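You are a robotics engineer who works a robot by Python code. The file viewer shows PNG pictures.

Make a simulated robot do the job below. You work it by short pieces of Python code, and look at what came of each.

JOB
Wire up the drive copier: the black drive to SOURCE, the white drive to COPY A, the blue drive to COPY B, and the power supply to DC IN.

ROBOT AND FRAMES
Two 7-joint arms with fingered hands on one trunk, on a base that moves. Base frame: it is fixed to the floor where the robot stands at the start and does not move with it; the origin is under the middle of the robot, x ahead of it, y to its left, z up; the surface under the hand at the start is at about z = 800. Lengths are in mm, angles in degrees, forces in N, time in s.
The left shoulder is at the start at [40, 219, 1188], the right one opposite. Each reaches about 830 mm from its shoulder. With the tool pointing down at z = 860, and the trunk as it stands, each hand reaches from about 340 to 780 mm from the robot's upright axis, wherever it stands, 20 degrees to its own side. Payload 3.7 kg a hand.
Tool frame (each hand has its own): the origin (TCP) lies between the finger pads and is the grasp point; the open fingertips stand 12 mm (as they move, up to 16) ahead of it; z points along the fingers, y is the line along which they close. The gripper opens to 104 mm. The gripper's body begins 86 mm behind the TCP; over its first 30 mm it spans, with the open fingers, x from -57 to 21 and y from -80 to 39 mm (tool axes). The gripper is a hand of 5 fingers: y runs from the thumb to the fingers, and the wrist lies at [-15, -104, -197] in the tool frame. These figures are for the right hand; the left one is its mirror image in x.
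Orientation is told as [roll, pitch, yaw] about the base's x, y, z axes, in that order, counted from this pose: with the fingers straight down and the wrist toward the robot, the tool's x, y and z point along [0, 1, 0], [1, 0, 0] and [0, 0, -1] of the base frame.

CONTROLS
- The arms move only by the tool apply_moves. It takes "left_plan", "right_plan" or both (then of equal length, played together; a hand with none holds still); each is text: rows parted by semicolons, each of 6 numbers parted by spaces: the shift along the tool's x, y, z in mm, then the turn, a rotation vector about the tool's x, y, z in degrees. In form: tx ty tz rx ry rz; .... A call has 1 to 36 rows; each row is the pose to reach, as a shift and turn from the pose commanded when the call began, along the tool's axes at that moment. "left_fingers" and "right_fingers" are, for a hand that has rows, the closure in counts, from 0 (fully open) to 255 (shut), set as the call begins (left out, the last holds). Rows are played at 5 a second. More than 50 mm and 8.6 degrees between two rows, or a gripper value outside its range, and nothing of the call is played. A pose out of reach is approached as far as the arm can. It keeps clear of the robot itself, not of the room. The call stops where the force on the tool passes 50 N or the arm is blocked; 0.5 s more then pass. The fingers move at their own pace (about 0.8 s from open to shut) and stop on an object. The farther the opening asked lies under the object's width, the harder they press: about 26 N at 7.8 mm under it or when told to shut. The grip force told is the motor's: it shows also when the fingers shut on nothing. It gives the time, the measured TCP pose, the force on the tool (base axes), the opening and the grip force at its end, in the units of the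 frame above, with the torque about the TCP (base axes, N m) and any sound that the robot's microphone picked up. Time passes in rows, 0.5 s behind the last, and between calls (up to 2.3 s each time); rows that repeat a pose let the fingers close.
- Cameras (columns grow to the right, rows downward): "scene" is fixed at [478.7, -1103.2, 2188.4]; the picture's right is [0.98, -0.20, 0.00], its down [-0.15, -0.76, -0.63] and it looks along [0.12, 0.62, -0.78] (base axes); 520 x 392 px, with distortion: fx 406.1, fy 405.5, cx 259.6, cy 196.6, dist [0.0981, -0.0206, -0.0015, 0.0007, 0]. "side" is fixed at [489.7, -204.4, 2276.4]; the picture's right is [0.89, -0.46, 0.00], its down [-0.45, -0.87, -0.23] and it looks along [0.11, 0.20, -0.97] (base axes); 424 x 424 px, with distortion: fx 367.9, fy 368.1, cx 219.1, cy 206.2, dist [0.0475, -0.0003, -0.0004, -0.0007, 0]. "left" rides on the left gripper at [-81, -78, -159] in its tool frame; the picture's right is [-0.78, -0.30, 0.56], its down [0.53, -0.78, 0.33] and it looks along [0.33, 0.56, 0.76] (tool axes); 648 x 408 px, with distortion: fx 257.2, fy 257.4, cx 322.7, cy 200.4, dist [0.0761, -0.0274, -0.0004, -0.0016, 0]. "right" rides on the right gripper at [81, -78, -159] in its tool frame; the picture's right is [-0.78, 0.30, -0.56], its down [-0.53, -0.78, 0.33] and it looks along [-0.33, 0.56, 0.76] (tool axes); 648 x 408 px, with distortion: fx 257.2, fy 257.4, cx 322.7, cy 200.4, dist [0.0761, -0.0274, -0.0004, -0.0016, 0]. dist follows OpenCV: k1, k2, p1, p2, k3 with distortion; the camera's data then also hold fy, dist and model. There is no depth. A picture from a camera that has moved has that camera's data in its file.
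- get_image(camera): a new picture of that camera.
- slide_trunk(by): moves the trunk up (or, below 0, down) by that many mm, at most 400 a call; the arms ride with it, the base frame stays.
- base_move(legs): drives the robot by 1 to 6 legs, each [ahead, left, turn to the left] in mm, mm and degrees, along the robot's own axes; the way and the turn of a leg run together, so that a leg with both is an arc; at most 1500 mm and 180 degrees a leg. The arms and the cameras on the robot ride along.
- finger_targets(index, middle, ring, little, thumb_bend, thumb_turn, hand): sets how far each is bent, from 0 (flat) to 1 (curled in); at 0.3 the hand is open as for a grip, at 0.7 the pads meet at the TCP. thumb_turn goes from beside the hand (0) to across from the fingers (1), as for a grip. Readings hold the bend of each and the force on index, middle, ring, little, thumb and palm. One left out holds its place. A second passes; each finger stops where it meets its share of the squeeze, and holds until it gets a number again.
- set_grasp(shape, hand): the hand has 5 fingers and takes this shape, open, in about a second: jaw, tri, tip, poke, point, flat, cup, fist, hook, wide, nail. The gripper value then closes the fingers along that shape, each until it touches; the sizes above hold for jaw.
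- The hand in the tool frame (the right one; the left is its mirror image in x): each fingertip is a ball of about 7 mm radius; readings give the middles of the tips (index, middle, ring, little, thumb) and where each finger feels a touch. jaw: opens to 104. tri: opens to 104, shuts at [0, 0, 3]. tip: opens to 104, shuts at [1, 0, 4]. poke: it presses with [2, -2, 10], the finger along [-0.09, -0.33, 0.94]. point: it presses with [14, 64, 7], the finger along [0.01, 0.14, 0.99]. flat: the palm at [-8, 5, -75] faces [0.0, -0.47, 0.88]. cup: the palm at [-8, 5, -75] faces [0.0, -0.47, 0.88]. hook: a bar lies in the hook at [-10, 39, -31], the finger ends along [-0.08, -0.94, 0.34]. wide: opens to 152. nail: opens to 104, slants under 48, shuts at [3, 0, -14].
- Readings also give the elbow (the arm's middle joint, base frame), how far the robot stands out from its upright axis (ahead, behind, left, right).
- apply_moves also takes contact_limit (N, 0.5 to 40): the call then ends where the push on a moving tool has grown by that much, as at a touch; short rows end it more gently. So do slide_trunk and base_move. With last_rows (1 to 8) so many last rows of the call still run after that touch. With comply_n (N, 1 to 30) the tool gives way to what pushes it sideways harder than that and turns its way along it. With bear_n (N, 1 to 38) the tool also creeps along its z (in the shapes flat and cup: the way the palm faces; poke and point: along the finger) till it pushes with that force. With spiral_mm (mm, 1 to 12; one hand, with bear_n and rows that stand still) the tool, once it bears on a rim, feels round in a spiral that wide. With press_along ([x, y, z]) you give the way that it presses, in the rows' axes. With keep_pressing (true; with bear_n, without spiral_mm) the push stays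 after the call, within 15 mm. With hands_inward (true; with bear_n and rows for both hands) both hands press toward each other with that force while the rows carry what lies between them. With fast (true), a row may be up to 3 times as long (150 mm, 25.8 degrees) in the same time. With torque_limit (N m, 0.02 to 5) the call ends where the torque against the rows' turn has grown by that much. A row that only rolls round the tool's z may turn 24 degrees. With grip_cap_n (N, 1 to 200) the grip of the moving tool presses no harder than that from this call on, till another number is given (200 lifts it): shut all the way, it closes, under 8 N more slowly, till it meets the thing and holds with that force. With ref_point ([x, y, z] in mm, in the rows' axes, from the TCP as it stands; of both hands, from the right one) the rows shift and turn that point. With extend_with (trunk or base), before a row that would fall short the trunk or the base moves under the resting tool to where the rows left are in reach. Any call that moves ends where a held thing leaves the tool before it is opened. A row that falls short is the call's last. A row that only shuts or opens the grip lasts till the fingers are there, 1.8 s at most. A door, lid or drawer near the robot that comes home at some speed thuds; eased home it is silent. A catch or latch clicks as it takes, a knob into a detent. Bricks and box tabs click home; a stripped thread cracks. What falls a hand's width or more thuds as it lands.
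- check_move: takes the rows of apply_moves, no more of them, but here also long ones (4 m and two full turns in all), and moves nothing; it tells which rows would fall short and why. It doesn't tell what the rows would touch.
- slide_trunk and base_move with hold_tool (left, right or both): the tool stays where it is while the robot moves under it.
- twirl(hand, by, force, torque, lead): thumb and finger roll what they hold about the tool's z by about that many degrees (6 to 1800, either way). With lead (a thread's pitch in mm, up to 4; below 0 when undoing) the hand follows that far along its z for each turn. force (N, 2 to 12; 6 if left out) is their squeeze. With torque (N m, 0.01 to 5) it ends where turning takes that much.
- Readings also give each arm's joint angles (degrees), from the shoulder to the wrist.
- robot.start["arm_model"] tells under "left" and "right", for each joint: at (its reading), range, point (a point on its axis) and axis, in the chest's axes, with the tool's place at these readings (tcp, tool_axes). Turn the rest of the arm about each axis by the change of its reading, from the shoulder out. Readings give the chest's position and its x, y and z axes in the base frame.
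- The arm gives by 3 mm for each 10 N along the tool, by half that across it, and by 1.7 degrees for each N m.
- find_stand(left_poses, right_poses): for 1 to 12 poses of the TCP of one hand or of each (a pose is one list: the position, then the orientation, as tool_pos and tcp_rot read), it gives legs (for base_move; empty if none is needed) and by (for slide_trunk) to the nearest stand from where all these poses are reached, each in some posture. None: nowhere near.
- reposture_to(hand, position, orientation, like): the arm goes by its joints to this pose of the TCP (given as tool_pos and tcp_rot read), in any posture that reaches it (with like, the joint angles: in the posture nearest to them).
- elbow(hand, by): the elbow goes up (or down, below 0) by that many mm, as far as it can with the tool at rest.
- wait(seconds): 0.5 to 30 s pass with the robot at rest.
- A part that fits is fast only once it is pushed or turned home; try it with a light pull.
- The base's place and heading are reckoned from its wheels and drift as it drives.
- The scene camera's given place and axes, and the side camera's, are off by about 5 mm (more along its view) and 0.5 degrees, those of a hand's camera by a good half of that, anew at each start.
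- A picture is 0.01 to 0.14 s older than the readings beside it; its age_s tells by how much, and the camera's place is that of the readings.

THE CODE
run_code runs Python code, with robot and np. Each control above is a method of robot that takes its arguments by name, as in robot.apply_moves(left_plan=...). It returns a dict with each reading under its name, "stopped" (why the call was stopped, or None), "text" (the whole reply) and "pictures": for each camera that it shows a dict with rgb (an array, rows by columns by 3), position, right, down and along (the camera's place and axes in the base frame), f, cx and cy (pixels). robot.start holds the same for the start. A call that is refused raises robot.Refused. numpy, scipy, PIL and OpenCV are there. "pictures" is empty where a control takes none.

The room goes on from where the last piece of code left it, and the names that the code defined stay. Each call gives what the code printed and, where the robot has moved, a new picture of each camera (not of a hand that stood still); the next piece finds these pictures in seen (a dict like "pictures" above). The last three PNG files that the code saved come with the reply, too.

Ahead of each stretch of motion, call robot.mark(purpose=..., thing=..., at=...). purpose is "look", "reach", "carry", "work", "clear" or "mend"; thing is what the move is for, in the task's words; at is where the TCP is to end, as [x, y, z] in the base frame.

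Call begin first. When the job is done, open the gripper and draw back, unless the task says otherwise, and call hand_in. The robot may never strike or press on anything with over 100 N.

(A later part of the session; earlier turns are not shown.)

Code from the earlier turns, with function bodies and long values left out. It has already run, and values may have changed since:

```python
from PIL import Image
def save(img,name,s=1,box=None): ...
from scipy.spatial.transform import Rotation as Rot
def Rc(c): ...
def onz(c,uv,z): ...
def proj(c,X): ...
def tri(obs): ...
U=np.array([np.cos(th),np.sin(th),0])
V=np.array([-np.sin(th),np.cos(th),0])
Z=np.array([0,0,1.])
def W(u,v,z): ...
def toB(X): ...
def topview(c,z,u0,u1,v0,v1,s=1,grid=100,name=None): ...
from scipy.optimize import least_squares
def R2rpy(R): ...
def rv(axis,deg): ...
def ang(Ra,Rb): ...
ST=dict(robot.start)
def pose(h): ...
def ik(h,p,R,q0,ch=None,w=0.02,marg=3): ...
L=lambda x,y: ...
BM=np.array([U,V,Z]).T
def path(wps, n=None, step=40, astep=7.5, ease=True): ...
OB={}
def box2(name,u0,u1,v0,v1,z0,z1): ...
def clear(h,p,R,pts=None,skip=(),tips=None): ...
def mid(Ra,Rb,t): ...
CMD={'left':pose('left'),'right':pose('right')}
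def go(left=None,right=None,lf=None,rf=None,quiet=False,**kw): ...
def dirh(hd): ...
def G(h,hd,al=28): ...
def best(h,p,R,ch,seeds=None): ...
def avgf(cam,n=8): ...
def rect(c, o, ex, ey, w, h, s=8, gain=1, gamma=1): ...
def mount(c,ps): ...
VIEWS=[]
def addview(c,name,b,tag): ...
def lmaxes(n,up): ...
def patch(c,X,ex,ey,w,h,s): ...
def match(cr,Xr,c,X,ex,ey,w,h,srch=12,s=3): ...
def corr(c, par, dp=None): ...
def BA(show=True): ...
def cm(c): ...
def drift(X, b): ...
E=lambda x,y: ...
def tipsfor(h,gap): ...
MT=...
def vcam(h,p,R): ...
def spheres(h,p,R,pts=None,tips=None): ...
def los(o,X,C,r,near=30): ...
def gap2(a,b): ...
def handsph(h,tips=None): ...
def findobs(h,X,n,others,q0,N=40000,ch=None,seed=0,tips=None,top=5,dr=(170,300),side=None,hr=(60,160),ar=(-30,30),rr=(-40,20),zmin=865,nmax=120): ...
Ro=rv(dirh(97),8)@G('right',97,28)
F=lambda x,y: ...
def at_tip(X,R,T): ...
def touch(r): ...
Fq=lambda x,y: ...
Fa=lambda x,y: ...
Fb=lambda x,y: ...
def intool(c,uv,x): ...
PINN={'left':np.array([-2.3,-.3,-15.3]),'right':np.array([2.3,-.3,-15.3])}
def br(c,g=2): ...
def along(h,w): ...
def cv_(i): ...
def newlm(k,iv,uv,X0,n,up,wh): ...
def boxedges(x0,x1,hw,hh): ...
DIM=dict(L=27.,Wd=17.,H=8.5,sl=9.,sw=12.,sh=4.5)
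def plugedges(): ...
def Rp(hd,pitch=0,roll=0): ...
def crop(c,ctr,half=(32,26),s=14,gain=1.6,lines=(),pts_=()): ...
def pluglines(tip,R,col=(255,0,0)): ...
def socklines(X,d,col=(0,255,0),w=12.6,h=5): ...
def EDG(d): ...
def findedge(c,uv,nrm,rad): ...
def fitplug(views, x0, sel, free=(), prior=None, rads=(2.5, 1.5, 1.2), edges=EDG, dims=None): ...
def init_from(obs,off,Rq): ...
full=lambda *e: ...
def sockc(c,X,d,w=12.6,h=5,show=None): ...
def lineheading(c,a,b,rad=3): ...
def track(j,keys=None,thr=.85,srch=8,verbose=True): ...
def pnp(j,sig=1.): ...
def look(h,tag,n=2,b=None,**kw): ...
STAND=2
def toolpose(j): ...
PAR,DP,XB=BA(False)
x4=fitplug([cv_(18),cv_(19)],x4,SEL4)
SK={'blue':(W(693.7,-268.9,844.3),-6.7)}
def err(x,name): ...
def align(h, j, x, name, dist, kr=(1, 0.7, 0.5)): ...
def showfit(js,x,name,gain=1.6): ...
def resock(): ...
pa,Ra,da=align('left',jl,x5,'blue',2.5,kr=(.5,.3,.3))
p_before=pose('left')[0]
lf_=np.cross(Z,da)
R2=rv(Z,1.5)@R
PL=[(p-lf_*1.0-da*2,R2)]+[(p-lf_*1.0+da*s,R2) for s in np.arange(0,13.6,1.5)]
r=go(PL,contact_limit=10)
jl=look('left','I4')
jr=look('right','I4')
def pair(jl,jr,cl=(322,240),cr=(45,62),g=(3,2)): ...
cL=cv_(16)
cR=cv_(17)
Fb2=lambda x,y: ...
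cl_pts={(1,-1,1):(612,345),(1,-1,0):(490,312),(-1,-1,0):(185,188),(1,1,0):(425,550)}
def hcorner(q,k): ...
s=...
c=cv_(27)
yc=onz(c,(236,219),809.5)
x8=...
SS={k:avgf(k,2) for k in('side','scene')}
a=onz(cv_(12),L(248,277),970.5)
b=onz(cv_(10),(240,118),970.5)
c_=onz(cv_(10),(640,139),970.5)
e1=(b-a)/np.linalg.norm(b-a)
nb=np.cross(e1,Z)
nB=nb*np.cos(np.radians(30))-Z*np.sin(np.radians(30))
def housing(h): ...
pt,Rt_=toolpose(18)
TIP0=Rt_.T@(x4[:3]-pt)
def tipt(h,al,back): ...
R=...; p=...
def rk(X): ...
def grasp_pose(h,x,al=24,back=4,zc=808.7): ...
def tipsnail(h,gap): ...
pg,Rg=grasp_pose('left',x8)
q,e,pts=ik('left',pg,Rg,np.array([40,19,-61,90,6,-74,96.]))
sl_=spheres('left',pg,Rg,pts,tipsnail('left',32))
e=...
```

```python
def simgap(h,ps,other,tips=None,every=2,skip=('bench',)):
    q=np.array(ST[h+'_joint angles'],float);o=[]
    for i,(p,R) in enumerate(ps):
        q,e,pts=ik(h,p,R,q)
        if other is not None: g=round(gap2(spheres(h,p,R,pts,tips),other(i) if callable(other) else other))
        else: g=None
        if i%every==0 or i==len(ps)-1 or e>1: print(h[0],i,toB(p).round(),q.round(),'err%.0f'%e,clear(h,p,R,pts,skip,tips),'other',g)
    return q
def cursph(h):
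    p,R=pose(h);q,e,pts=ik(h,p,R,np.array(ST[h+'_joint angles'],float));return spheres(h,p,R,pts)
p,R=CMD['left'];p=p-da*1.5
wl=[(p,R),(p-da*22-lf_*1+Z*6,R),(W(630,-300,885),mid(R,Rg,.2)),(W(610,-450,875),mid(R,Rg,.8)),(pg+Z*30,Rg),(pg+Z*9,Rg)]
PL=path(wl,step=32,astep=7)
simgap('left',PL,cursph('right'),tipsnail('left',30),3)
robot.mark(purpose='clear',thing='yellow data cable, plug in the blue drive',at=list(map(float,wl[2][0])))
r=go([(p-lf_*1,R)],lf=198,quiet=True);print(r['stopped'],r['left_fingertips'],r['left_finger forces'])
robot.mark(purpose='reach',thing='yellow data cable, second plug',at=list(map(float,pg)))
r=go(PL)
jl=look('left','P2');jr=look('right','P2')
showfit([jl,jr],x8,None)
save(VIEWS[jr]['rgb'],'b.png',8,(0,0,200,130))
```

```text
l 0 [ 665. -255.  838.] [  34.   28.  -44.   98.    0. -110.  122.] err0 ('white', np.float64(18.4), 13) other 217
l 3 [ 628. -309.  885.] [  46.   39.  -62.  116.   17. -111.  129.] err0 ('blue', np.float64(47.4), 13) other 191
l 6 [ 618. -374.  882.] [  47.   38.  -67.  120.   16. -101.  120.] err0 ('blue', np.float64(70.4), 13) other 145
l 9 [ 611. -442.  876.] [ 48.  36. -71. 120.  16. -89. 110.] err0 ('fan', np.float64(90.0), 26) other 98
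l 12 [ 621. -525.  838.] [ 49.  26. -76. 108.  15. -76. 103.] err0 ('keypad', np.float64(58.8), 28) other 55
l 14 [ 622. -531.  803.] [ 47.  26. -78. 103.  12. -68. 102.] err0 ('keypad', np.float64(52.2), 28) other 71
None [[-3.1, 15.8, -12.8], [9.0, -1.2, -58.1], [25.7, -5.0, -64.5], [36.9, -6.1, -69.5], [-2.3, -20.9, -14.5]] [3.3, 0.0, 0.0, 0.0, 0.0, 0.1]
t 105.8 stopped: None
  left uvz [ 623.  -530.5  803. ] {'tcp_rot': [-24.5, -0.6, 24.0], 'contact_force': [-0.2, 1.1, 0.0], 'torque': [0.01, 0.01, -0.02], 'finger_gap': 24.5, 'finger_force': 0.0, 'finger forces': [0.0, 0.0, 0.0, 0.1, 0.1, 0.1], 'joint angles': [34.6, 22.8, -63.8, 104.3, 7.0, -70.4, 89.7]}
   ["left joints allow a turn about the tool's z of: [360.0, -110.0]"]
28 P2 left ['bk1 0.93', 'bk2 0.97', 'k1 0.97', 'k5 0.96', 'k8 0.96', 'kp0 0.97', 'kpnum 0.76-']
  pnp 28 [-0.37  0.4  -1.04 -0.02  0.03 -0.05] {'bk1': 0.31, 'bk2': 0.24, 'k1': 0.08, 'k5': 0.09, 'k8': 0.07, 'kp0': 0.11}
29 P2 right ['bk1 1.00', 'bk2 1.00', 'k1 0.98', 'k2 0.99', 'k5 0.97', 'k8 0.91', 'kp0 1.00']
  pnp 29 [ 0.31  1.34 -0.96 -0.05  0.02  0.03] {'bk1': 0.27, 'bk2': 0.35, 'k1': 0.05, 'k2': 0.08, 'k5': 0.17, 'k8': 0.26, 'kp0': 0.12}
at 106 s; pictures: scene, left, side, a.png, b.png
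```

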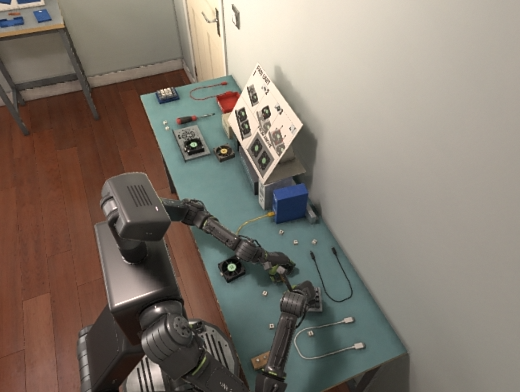

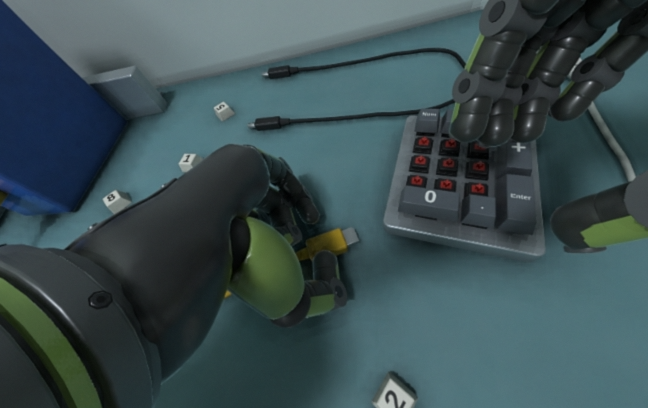

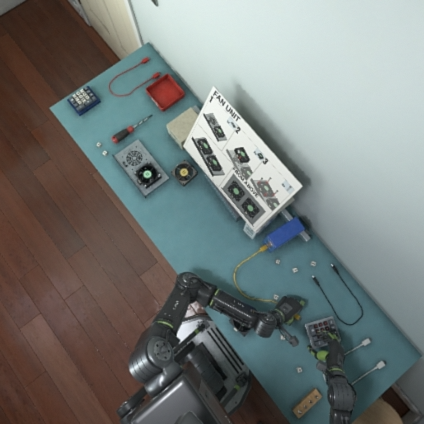

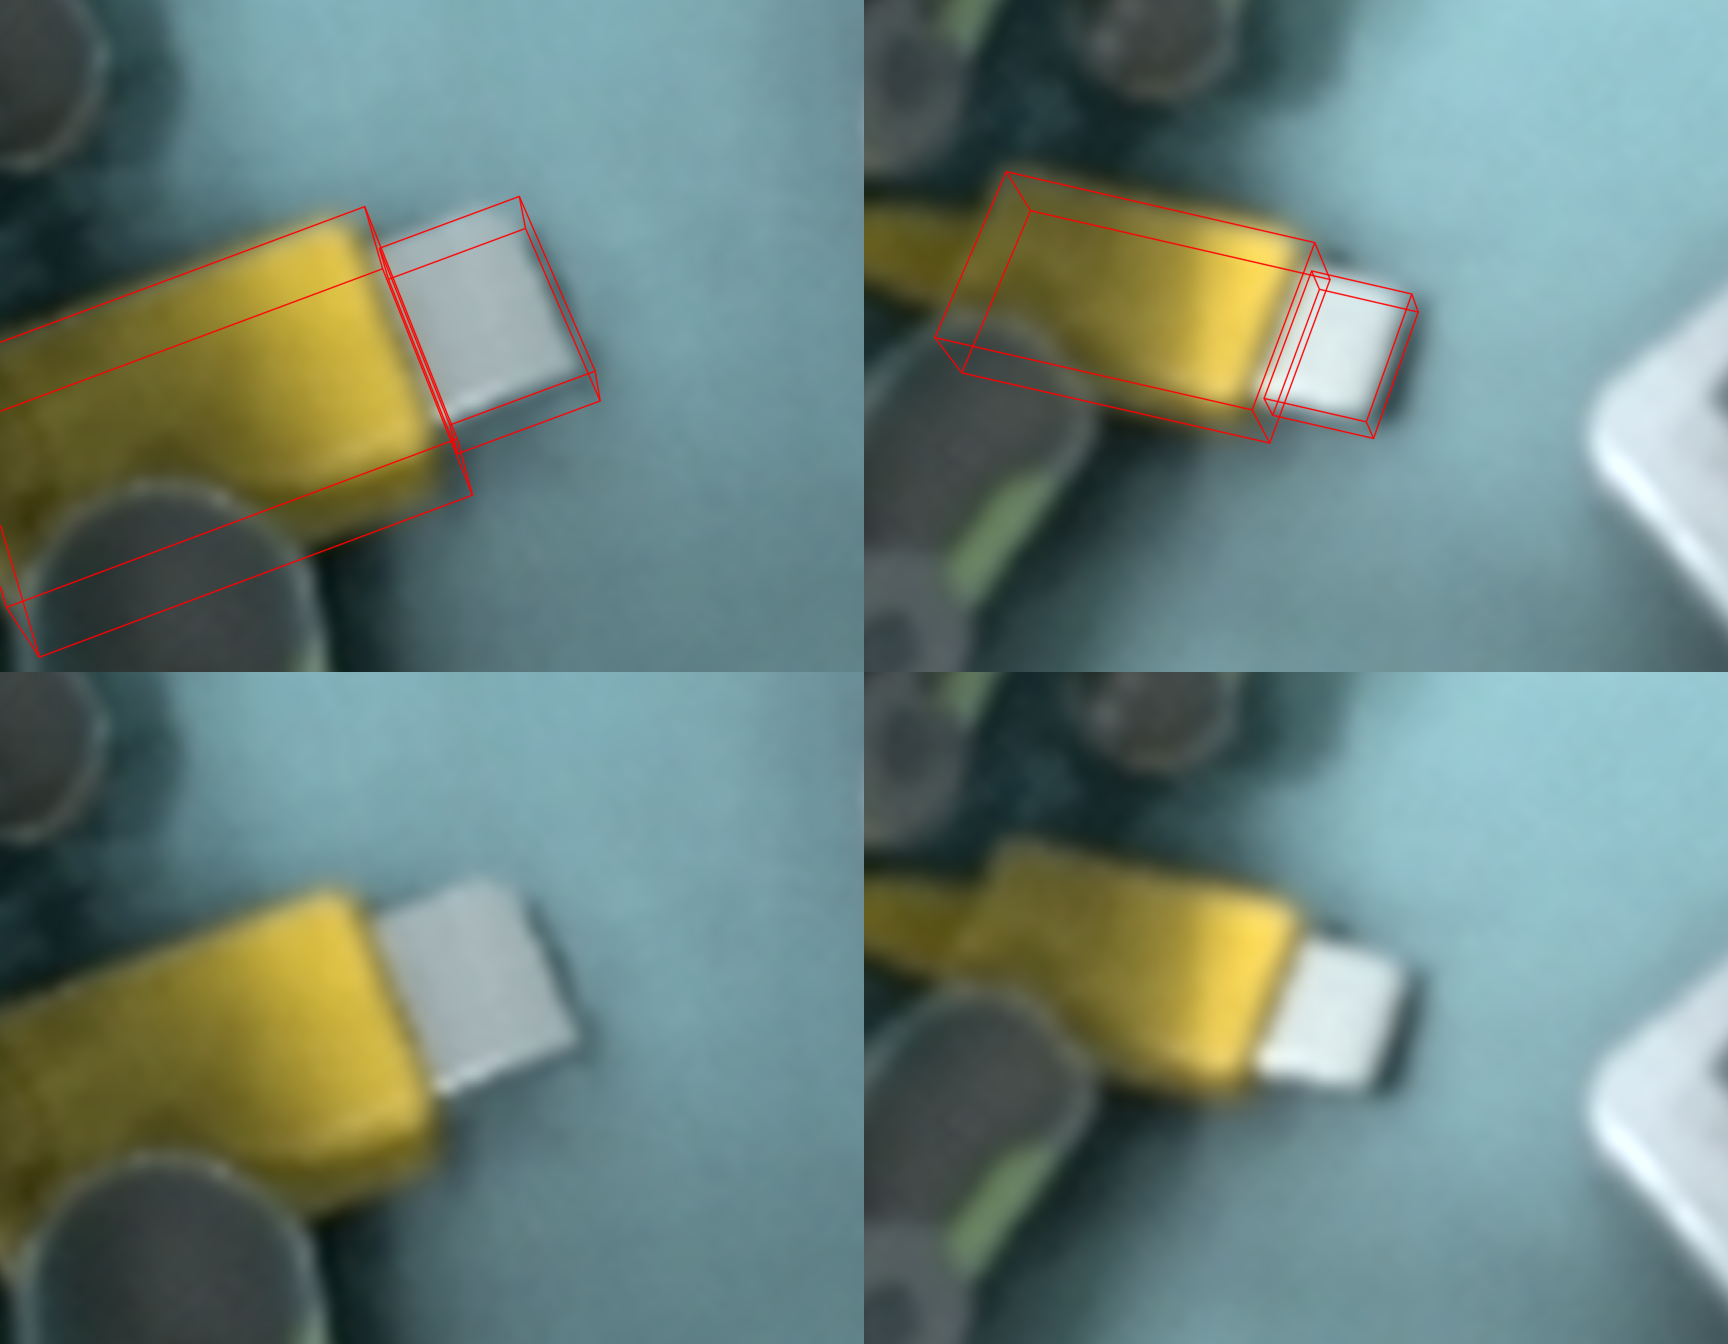

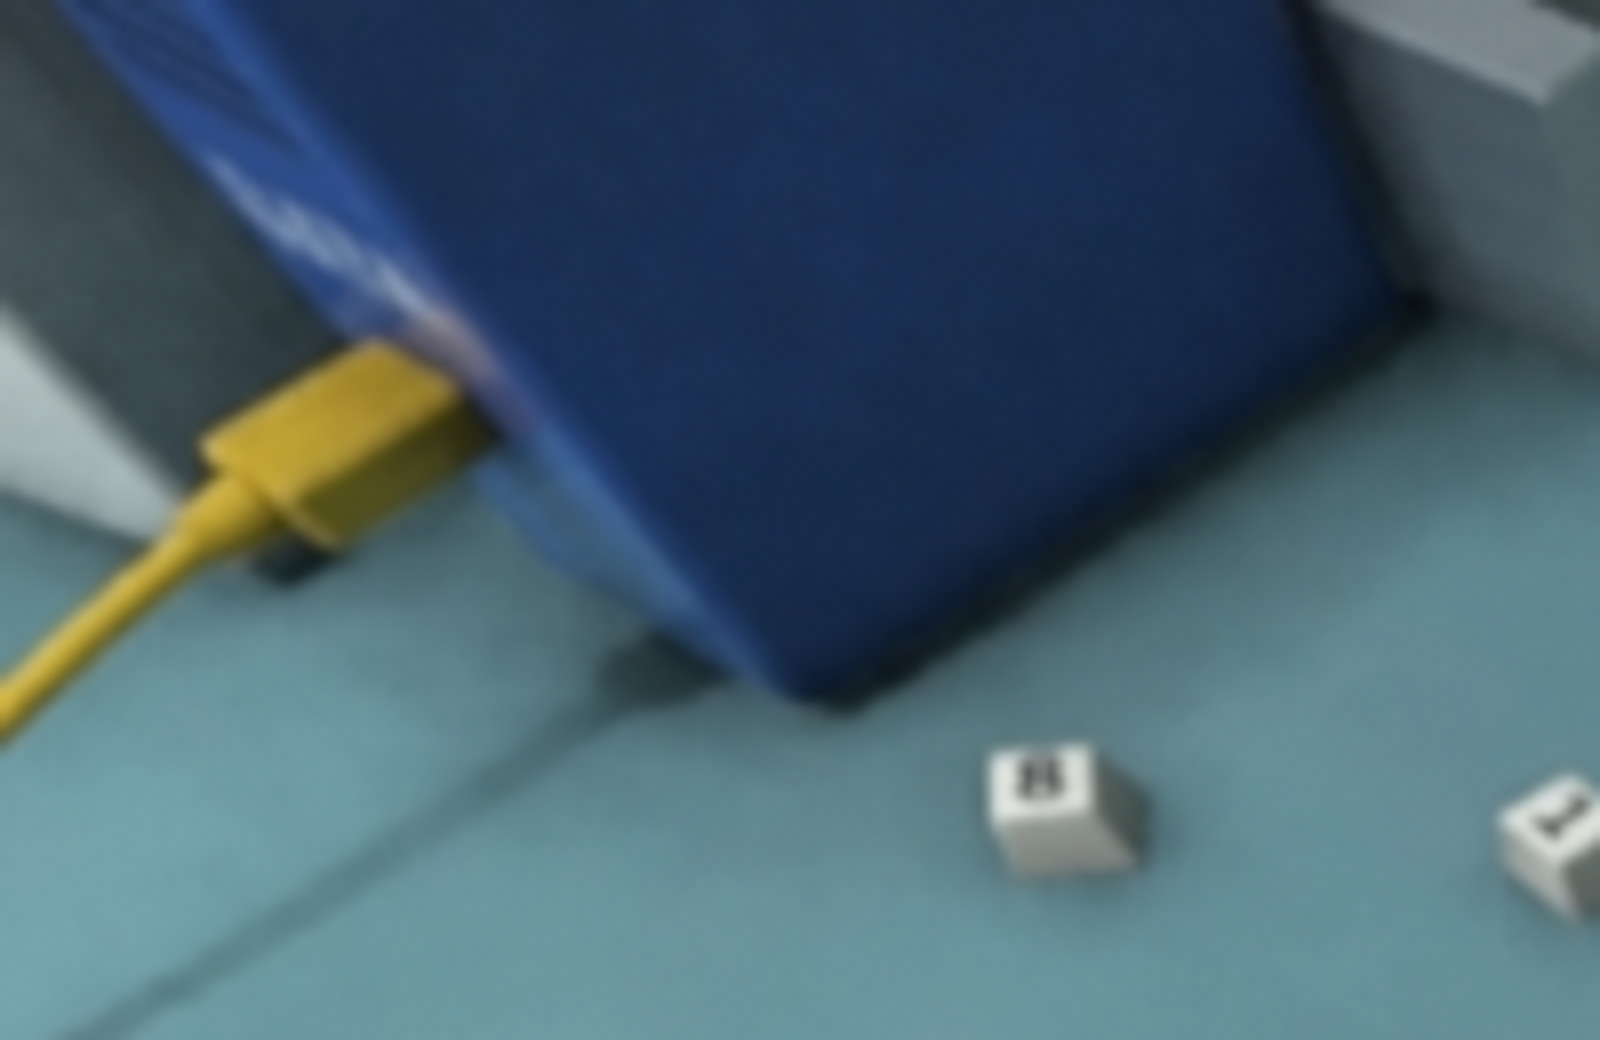

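```python
def resync(h,j=None):
    # blend the reading with the pose the picture gives (reckoned frame)
    p,R=pose(h)
    if j is not None:
        pt,Rt_=toolpose(j);b=PAR['b'][STAND];p=(p+2*rk(pt))/3;R=mid(R,rv(Z,b[2]).T@Rt_,.6)
    print('resync',toB(p-CMD[h][0]),round(ang(R,CMD[h][1]),2));CMD[h]=(p,R)
def descend(h,pg,Rg,f=182):
    z0=CMD[h][0][2]-pg[2];ps=[(pg+Z*dz,Rg) for dz in(6,3.5,1.5,0,-1.5,-3,-4.5) if dz<z0-1]
    r=go(**{h:ps,h[0]+'f':f},contact_limit=3);print(r[h+'_fingertips'],touch(r));return r
def shut(h):
    r=go(**{h:[CMD[h]]*2},bear_n=3,press_along=along(h,-Z),quiet=True);print(r[h+'_finger forces'],touch(r))
    r=go(**{h:[CMD[h]]*2,h[0]+'f':255},bear_n=3,press_along=along(h,-Z));print(r[h+'_fingertips'],touch(r));return r
resync('left',jl)
r=descend('left',pg,Rg)
ff=r['left_finger forces']
if r['stopped'] and max(ff[1:4])<.5:
    r=shut('left')
jl=look('left','P3');jr=look('right','P3');pair(jl,jr,cr=(232,219),g=(2,1.5))
```

```text
resync [1.1 0.9 0.3] 0.81
t 107.7 stopped: stopped in row 7 (left hand): the force on the tool changed by as much as was asked; the commanded pose now lies on the row's line, as far along as the tool got
  left uvz [ 621.6 -531.   794.5] {'tcp_rot': [-23.9, 0.2, 24.1], 'contact_force': [0.7, -0.5, 1.3], 'torque': [0.02, 0.02, -0.01], 'finger_gap': 30.1, 'finger_force': 0.1, 'finger forces': [0.0, 0.0, 0.0, 0.0, 0.7, 0.0], 'joint angles': [34.2, 22.2, -64.0, 102.9, 7.0, -70.0, 89.5]}
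   ["left joints allow a turn about the tool's z of: [360.0, -120.0]", "stopped in row 7 (left hand): the force on the tool changed by as much as was asked; the commanded pose now lies on the row's line, as far along as the tool got"]
[[-0.8, 21.5, -13.9], [8.6, -4.2, -47.8], [25.1, -7.5, -55.9], [36.0, -7.0, -61.4], [-2.0, -22.5, -15.4]] ['left_touch: [-, -, -, -, [2.9, -24.9, -7.3]]']
[0.4, 0.0, 0.1, 0.1, 1.7, 0.1] ['left_touch: [[1.8, 17.0, -8.6], -, -, -, [1.4, -24.4, -6.7]]']
t 109.1 stopped: None
  left uvz [ 623.  -532.2  793.5] {'tcp_rot': [-24.1, 0.2, 24.0], 'contact_force': [-0.5, -0.2, 4.1], 'torque': [0.02, 0.03, 0.06], 'finger_gap': 14.7, 'finger_force': 1.0, 'finger forces': [2.6, 0.1, 0.1, 0.1, 3.6, 0.0], 'joint angles': [34.2, 22.2, -63.9, 102.7, 7.1, -69.7, 89.4]}
   ["left joints allow a turn about the tool's z of: [360.0, -120.0]"]
[[-4.0, 12.3, -12.9], [8.6, -4.2, -47.8], [25.1, -7.5, -55.9], [36.0, -7.0, -61.4], [-2.8, -18.5, -14.7]] ['left_touch: [[-0.2, 12.5, -9.9], -, -, -, [0.7, -17.9, -9.6]]']
30 P3 left ['bk1 0.99', 'bk2 0.99', 'k1 0.99', 'k5 0.98', 'k8 0.99', 'kp0 1.00', 'kpnum 0.83-']
  pnp 30 [-0.24  1.17  0.17  0.02  0.08  0.03] {'bk1': 0.33, 'bk2': 0.28, 'k1': 0.19, 'k5': 0.09, 'k8': 0.04, 'kp0': 0.11}
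31 P3 right ['bk1 1.00', 'bk2 0.99', 'k1 0.99', 'k2 0.99', 'k5 0.97', 'k8 0.99', 'kp0 0.99']
  pnp 31 [ 0.34  1.38 -1.01 -0.05  0.03  0.05] {'bk1': 0.25, 'bk2': 0.48, 'k1': 0.06, 'k2': 0.09, 'k5': 0.17, 'k8': 0.36, 'kp0': 0.11}
at 109 s; pictures: scene, left, side, a.png
```

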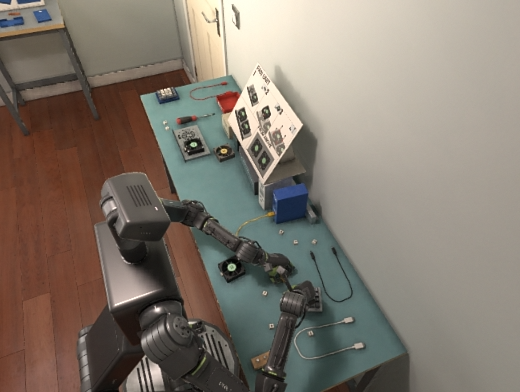

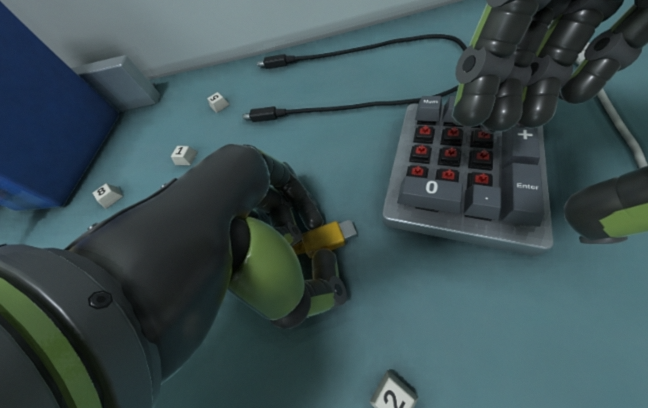

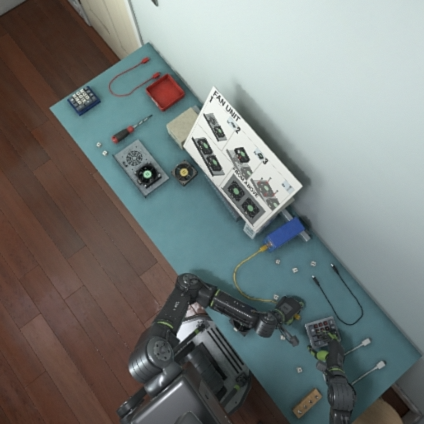

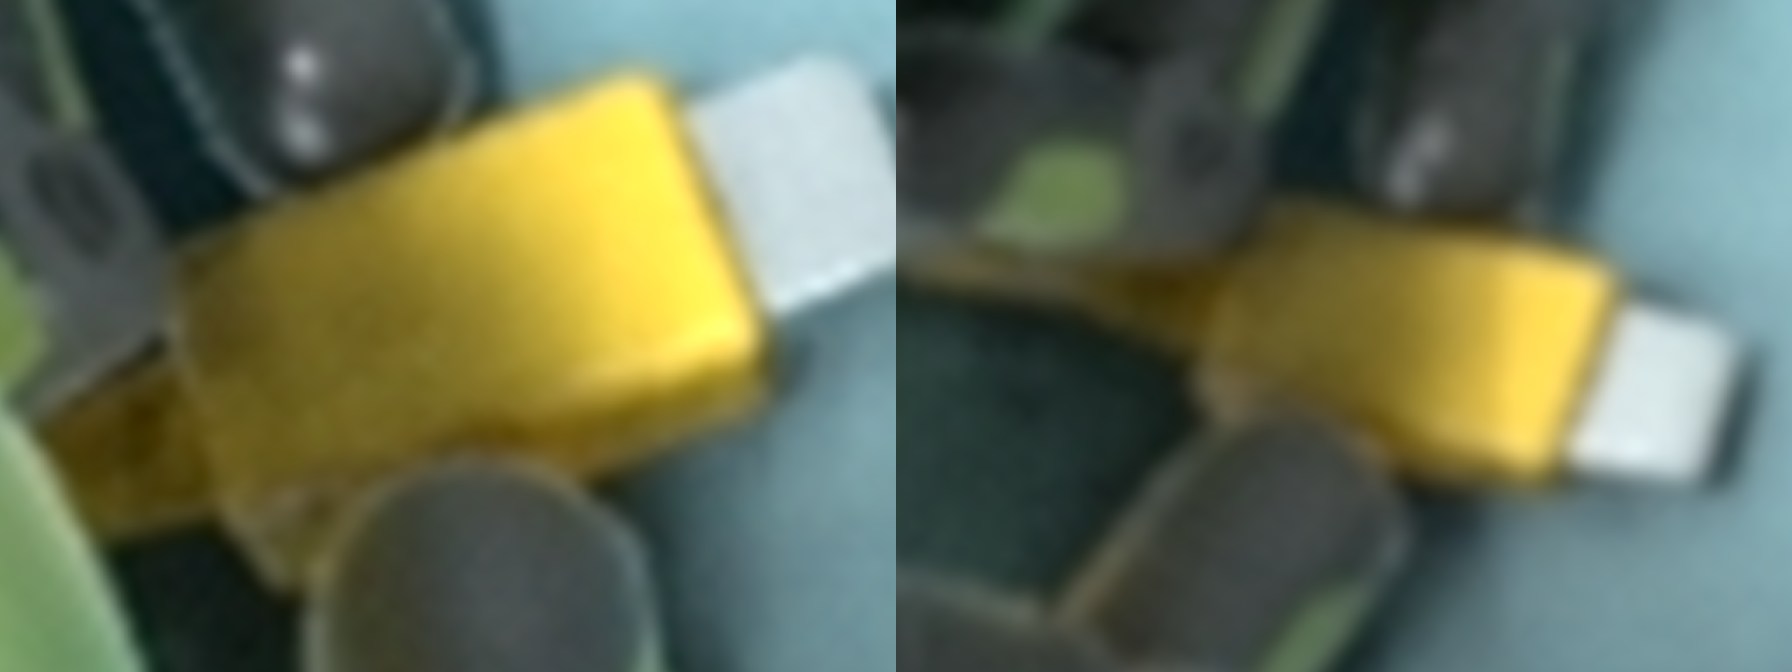

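```python
r=go([CMD['left']]*3,lf=255,bear_n=3,press_along=along('left',-Z));print(r['left_fingertips'],touch(r))
def shut(h):
    r=go(**{h:[CMD[h]]*2},bear_n=3,press_along=along(h,-Z),quiet=True);print(r[h+'_finger forces'],touch(r))
    r=go(**{h:[CMD[h]]*5,h[0]+'f':255},bear_n=3,press_along=along(h,-Z));print(r[h+'_fingertips'],touch(r));return r
jl=look('left','P4');jr=look('right','P4');pair(jl,jr,cl=(326,238),cr=(232,219),g=(2,1.5))
SP=full('sL','sR','sF','bF','bB')
x9=fitplug([cv_(jl),cv_(jr)],x8,[SP+[('bL',.6,1)],SP+[('bL',.6,1)]])
pt,Rt_=toolpose(jl);TIP=Rt_.T@(x9[:3]-pt);RPL=Rt_.T@Rp(*x9[3:6]);print(TIP,tipt('left',24,4))
```

```text
t 110.2 stopped: None
  left uvz [ 622.9 -532.2  793.4] {'tcp_rot': [-24.1, 0.1, 24.0], 'contact_force': [-0.9, -0.5, 3.3], 'torque': [0.05, -0.01, 0.04], 'finger_gap': 11.1, 'finger_force': 26.2, 'finger forces': [22.6, 0.1, 0.1, 0.0, 23.8, 0.0], 'joint angles': [34.1, 22.2, -63.9, 102.7, 6.9, -69.8, 89.4]}
   ["left joints allow a turn about the tool's z of: [360.0, -120.0]"]
[[-4.0, 12.3, -12.9], [8.7, -4.5, -54.6], [25.2, -5.9, -63.3], [36.4, -7.9, -68.2], [-3.9, -15.2, -15.8]] ['left_touch: [[-1.5, 7.4, -8.6], -, -, -, [-1.0, -10.4, -9.8]]']
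32 P4 left ['bk1 1.00', 'bk2 1.00', 'k1 0.99', 'k5 0.99', 'k8 0.99', 'kp0 1.00', 'kpnum 0.83-']
  pnp 32 [-0.11  1.29  0.17  0.02  0.07  0.03] {'bk1': 0.36, 'bk2': 0.31, 'k1': 0.21, 'k5': 0.1, 'k8': 0.04, 'kp0': 0.12}
33 P4 right ['bk1 1.00', 'bk2 0.99', 'k1 0.99', 'k2 0.99', 'k5 0.96', 'k8 0.99', 'kp0 0.99']
  pnp 33 [ 0.35  1.42 -1.   -0.04  0.01  0.05] {'bk1': 0.25, 'bk2': 0.37, 'k1': 0.02, 'k2': 0.1, 'k5': 0.15, 'k8': 0.27, 'kp0': 0.11}
tip [ 632.42 -564.29  803.02] hpr [-74.21  -3.26  -0.77] {} sd [0.17 0.15 0.42 0.6  1.09 1.35] 
  res {'0sL': 0.08, '0sR': 0.1, '0sF': -0.06, '0bF': 0.05, '0bB': -0.17, '0bL': -0.06, '1sL': -0.16, '1sR': -0.52, '1sF': 0.02, '1bF': 0.21, '1bB': -0.01, '1bL': 0.09}
[-26.3   2.    1. ] [-27.1  -0.8  -1. ]
at 110 s; pictures: scene, left, side, a.png
```

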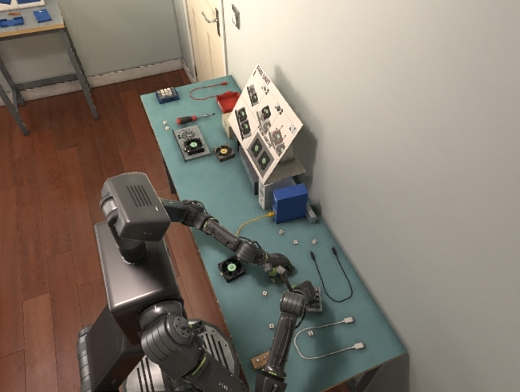

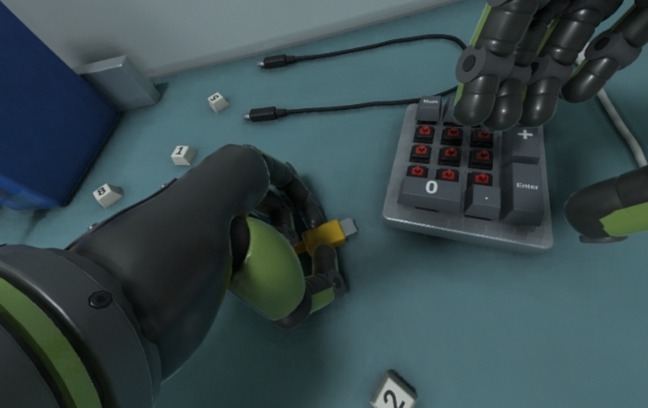

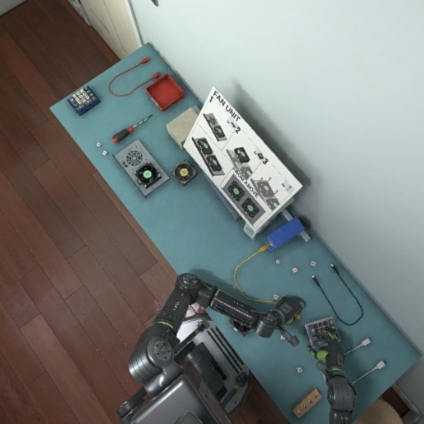

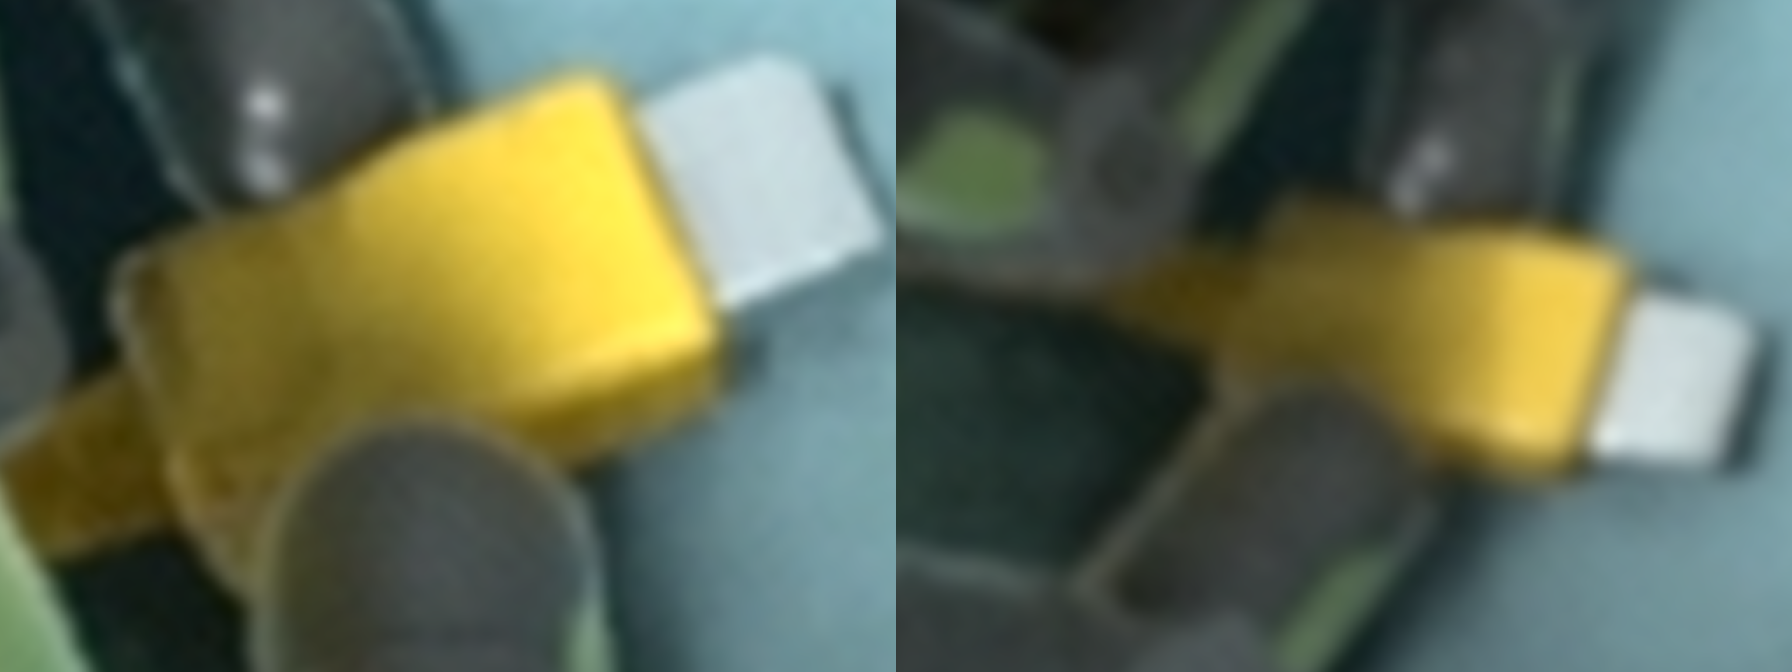

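```python
def ins_pose(h,name,dist,TIP,RPL):
    X,hd=SK[name];R=rv(Z,PAR['b'][STAND][2]).T@Rp(hd)@RPL.T;return rk(X-dirh(hd)*dist)-R@TIP,R
RPL=Rt_.T@Rp(x9[3],-1,0)
ppre,Rins=ins_pose('left','cpb',9,TIP,RPL);print(toB(ppre),R2rpy(Rins))
q,e,pts=ik('left',ppre,Rins,np.array([43,60,-60,102,20,-80,140.]));sL_=spheres('left',ppre,Rins,pts,tipsnail('left',17));print(q,e)
box2('loop',430,665,-330,-230,802,870)
oo=findobs('right',rk(SK['cpb'][0])-dirh(-4)*6,-dirh(-4),[sL_],ST['right_joint angles'],dr=(280,460),side=1,tips=np.array(ST['right_fingertips']),hr=(80,125),ar=(5,30),rr=(-20,20),zmin=875,top=6)
del OB['loop']
```

```text
[638.1 -73.8 834.3] [-25.    0.   94.6]
[ 40.2  66.  -61.7 101.8  23.1 -78.5 135.8] 0.001331856864329595
Counter({'fov': 3380, 'hidden': 406, 'room': 98})
243 [ 578. -414.  912.] [ 49.   5. -57.  98.  37. -90.  79.] {'az': 77, 'el': 37, 'D': 438, 'hd': 91, 'al': 26, 'ro': 19, 'uv': array([48., 65.]), 'g': 198, 'mmpx': np.float64(0.89)}
244 [ 676. -366.  886.] [ 49.  -0. -65.  83.  11. -61.  54.] {'az': 71, 'el': 31, 'D': 362, 'hd': 111, 'al': 10, 'ro': -16, 'uv': array([38., 52.]), 'g': 127, 'mmpx': np.float64(0.88)}
245 [ 652. -435.  900.] [ 52.  10. -58.  89.  40. -71.  49.] {'az': 81, 'el': 32, 'D': 442, 'hd': 109, 'al': 20, 'ro': 3, 'uv': array([55., 38.]), 'g': 218, 'mmpx': np.float64(0.92)}
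245 [ 568. -406.  889.] [ 43.   6. -60. 103.  26. -84.  73.] {'az': 70, 'el': 33, 'D': 430, 'hd': 97, 'al': 24, 'ro': 9, 'uv': array([77., 40.]), 'g': 181, 'mmpx': np.float64(0.9)}
248 [ 658. -394.  876.] [ 47.   6. -63.  89.  18. -61.  50.] {'az': 72, 'el': 28, 'D': 394, 'hd': 113, 'al': 13, 'ro': -12, 'uv': array([70., 29.]), 'g': 164, 'mmpx': np.float64(0.91)}
253 [ 491. -406.  896.] [  34.    3.  -65.  117.   10. -100.   91.] {'az': 60, 'el': 32, 'D': 458, 'hd': 83, 'al': 26, 'ro': 10, 'uv': array([55., 45.]), 'g': 191, 'mmpx': np.float64(0.9)}
at 110 s; pictures: none, as the robot has not moved
```

```python
p,R=CMD['left']
wl=[(p+Z*16,R),(p+W(-8,15,85),R),(W(595,-440,955),mid(R,Rins,.12)),(W(590,-290,965),mid(R,Rins,.35)),(W(595,-150,925),mid(R,Rins,.8)),(ppre+W(-22,-6,22),Rins),(ppre,Rins)]
PL=[(p+Z*7,R),(p+Z*16,R)]+path(wl,step=28,astep=5)
Ro2=rv(dirh(97),6)@G('right',97,24);nl=11
PR=[CMD['right']]*nl+path([CMD['right'],(W(605,-520,915),mid(CMD['right'][1],Ro2,.5)),(W(600,-412,898),Ro2)],n=len(PL)-nl);print(len(PL))
qr=np.array(ST['right_joint angles'],float);SR=[]
for pp,RR_ in PR:
    qr,e,pts=ik('right',pp,RR_,qr);SR.append(spheres('right',pp,RR_,pts))
print(qr,e)
simgap('left',PL,lambda i:SR[i],None,3)
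robot.mark(purpose='carry',thing='yellow data cable, second plug, to COPY B',at=list(map(float,ppre)))
r=go(PL,PR);print(r['left_fingertips'],touch(r))
jl=look('left','C1');jr=look('right','C1')
def predict(j,TIP,RPL):
    pt,Rt_=toolpose(j);M=BM.T@Rt_@RPL;e=Rot.from_matrix(M).as_euler('ZYX',degrees=True);return np.r_[pt+Rt_@TIP,e[0],-e[1],e[2]]
x=predict(jl,TIP,RPL);err(x,'cpb');showfit([jl,jr],x,'cpb',2)
```

```text
28
[ 46.8   7.3 -59.9  99.1  28.  -80.2  70.6] 0.00022699973255584934
l 0 [ 623. -532.  800.] [ 35.  22. -64. 103.   8. -70.  89.] err0 ('keypad', np.float64(49.3), 28) other 70
l 3 [ 619. -526.  852.] [ 38.  23. -61. 110.  12. -78.  88.] err0 ('keypad', np.float64(63.5), 28) other 52
l 6 [ 606. -491.  920.] [ 42.  27. -56. 121.  18. -90.  89.] err0 ('fan', np.float64(125.7), 26) other 72
l 9 [ 594. -428.  957.] [ 41.  36. -49. 131.  24. -97.  92.] err0 ('blue', np.float64(108.8), 3) other 135
l 12 [ 590. -349.  963.] [ 36.  47. -40. 135.  28. -96.  95.] err0 ('blue', np.float64(85.9), 13) other 178
l 15 [ 590. -274.  964.] [ 30.  58. -33. 135.  31. -92.  99.] err0 ('board', np.float64(80.8), 13) other 196
l 18 [ 590. -212.  951.] [ 24.  64. -29. 133.  28. -92. 109.] err0 ('board', np.float64(71.5), 13) other 201
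l 21 [ 594. -154.  927.] [ 19.  65. -27. 127.  24. -93. 117.] err0 ('white', np.float64(69.0), 12) other 209
l 24 [609. -95. 878.] [ 16.  63. -28. 114.  19. -88. 122.] err0 ('copier', np.float64(50.6), 12) other 201
l 27 [638. -74. 834.] [ 19.  56. -31. 102.  14. -83. 122.] err0 ('copier', np.float64(22.8), 12) other 188
t 116.9 stopped: None
  left uvz [638.2 -73.9 833.5] {'tcp_rot': [-24.9, -0.2, 94.7], 'contact_force': [-0.1, 0.6, 0.5], 'torque': [0.01, 0.03, -0.01], 'finger_gap': 11.1, 'finger_force': 11.9, 'finger forces': [12.4, 0.0, 0.0, 0.1, 12.3, 0.1], 'joint angles': [19.1, 56.6, -30.9, 102.9, 14.0, -84.3, 121.9]}
  right uvz [ 599.9 -411.3  897.4] {'tcp_rot': [23.9, 6.3, 18.5], 'contact_force': [0.0, -0.2, 0.3], 'torque': [0.03, 0.02, 0.0], 'finger_gap': 42.0, 'finger_force': 0.1, 'finger forces': [0.0, 0.0, 0.1, 0.1, 0.0, 0.0], 'joint angles': [46.8, 7.8, -59.9, 100.0, 28.5, -80.5, 70.6]}
   ["left joints allow a turn about the tool's z of: [360.0, -90.0]", "right joints allow a turn about the tool's z of: [130.0, -150.0]"]
[[-2.9, 12.9, -12.7], [9.3, -2.2, -58.8], [24.6, -4.0, -66.5], [37.2, -5.3, -70.9], [-3.3, -15.3, -15.5]] ['left_touch: [[-1.0, 8.0, -10.1], -, -, -, [-0.3, -8.6, -11.7]]']
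34 C1 left ['dcin 0.69-', 'ofan 0.98', 'src 0.71-', 'wdata 0.66-']
  pnp 34 [ 0.87 -0.03 -0.35 -0.04 -0.05 -0.08] {'ofan': 0.05}
35 C1 right ['bk2 0.98', 'cpb 0.97', 'k5 0.96', 'k8 0.95', 'wdata 0.88', 'wsock 1.00']
  pnp 35 [ 1.59 -0.63 -0.08  0.07 -0.06  0.12] {'bk2': 0.19, 'cpb': 0.19, 'k5': 0.15, 'k8': 0.08, 'wdata': 0.11, 'wsock': 0.19}
cpb along -7.51 left 0.48 up -0.40  dyaw -0.0 pitch -0.2 roll 0.2
at 117 s; pictures: scene, right, left, side, a.png
```

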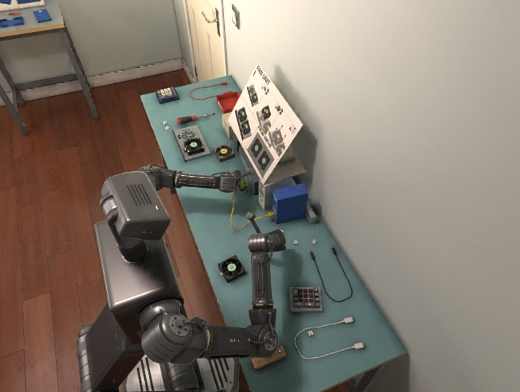

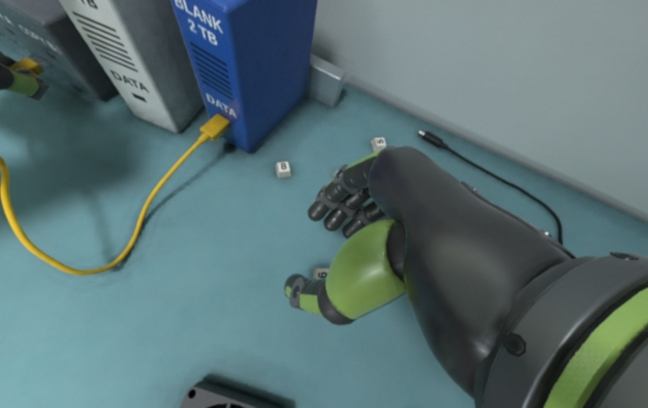

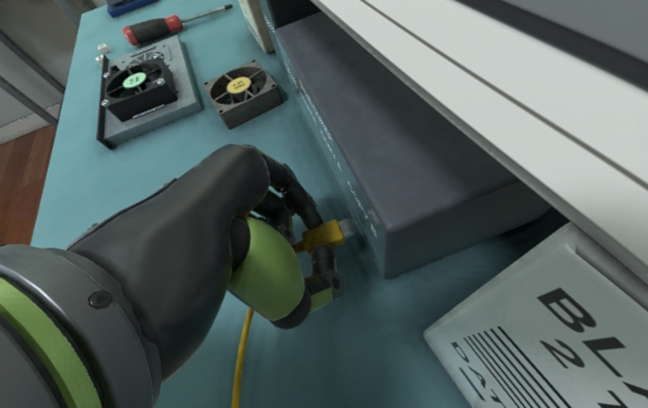

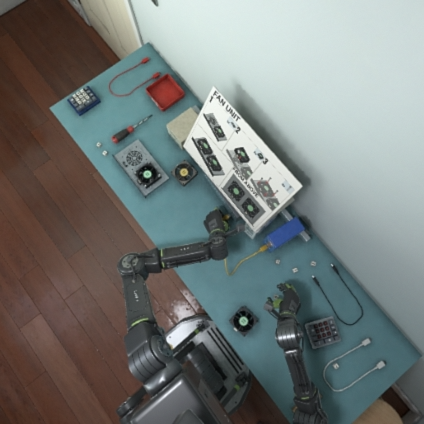

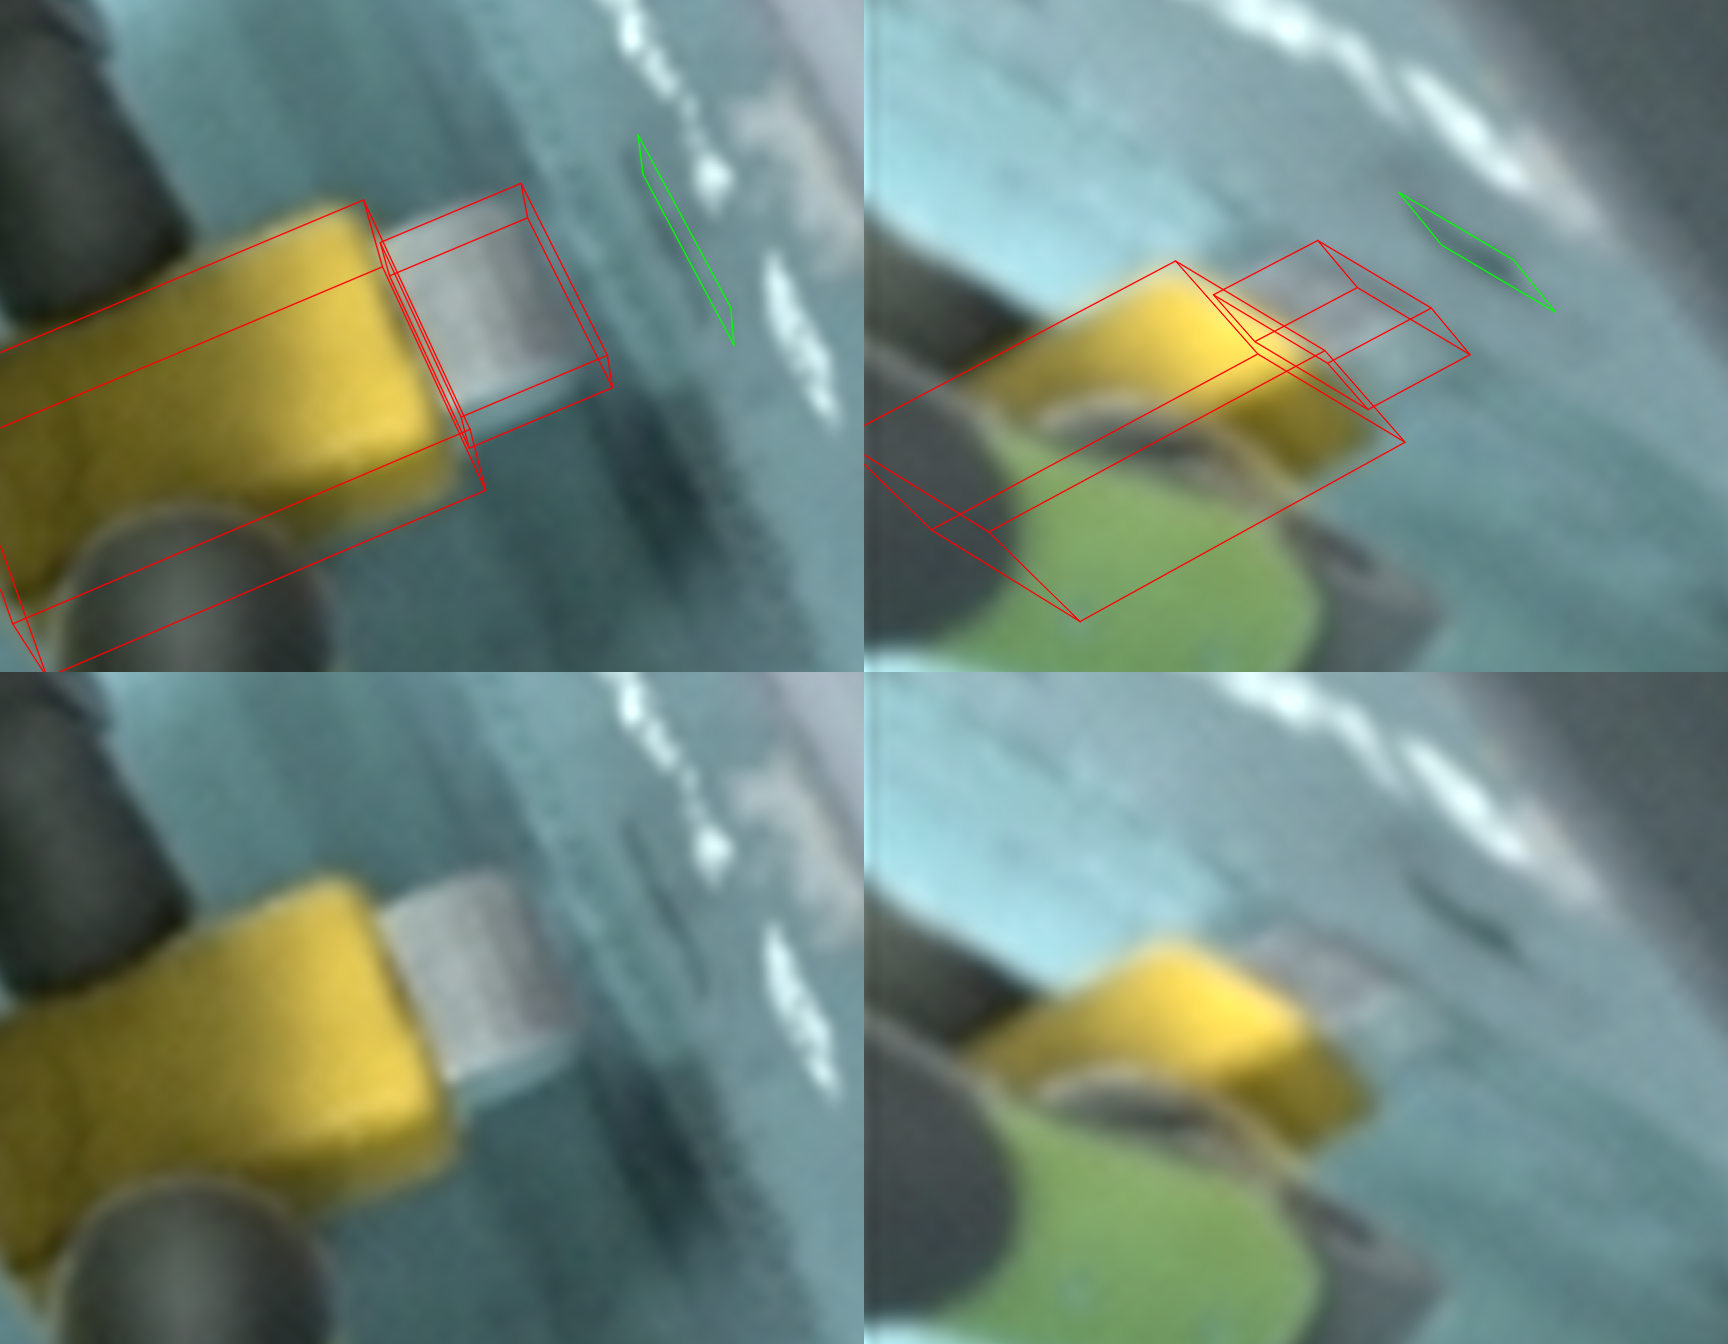

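```python
def cropmap(j,x): return crop(cv_(j),proj(cv_(j),x[:3]-Rp(*x[3:6])@np.array([8,0,0])),s=12,half=(36,28))[1]
Xs,e=tri([(cv_(jl),cropmap(jl,x)(668,237)),(cv_(jr),cropmap(jr,x)(1465-864,248))]);print(toB(Xs),e,toB(SK['cpb'][0]))
x10=fitplug([cv_(jl),cv_(jr)],x,[full('sL','sR','bF','bB')+[('bL',.6,1)],full('sL','bF')+[('bL',.6,1)]],prior=(x,[3,3,3,3,3,1.5]));err(x10,'cpb')
SK['now']=(Xs,SK['cpb'][1]);err(x10,'now');showfit([jl,jr],x10,'now',2)
```

```text
[674.5 -85.6 845.1] [0.2 0.2] [675.2 -85.8 844.5]
tip [667.59 -85.12 844.81] hpr [-8.2   3.91 -1.61] {} sd [0.1  0.39 0.74 0.92 1.53 1.94] 
  res {'0sL': 0.15, '0sR': -0.19, '0bF': -0.02, '0bB': -0.15, '0bL': 0.01, '1sL': 0.26, '1bF': 0.24, '1bL': -0.57}
cpb along -7.68 left 0.17 up 0.28  dyaw -4.5 pitch 3.9 roll -1.6
now along -6.96 left 0.00 up -0.31  dyaw -4.5 pitch 3.9 roll -1.6
at 117 s; pictures: a.png
```

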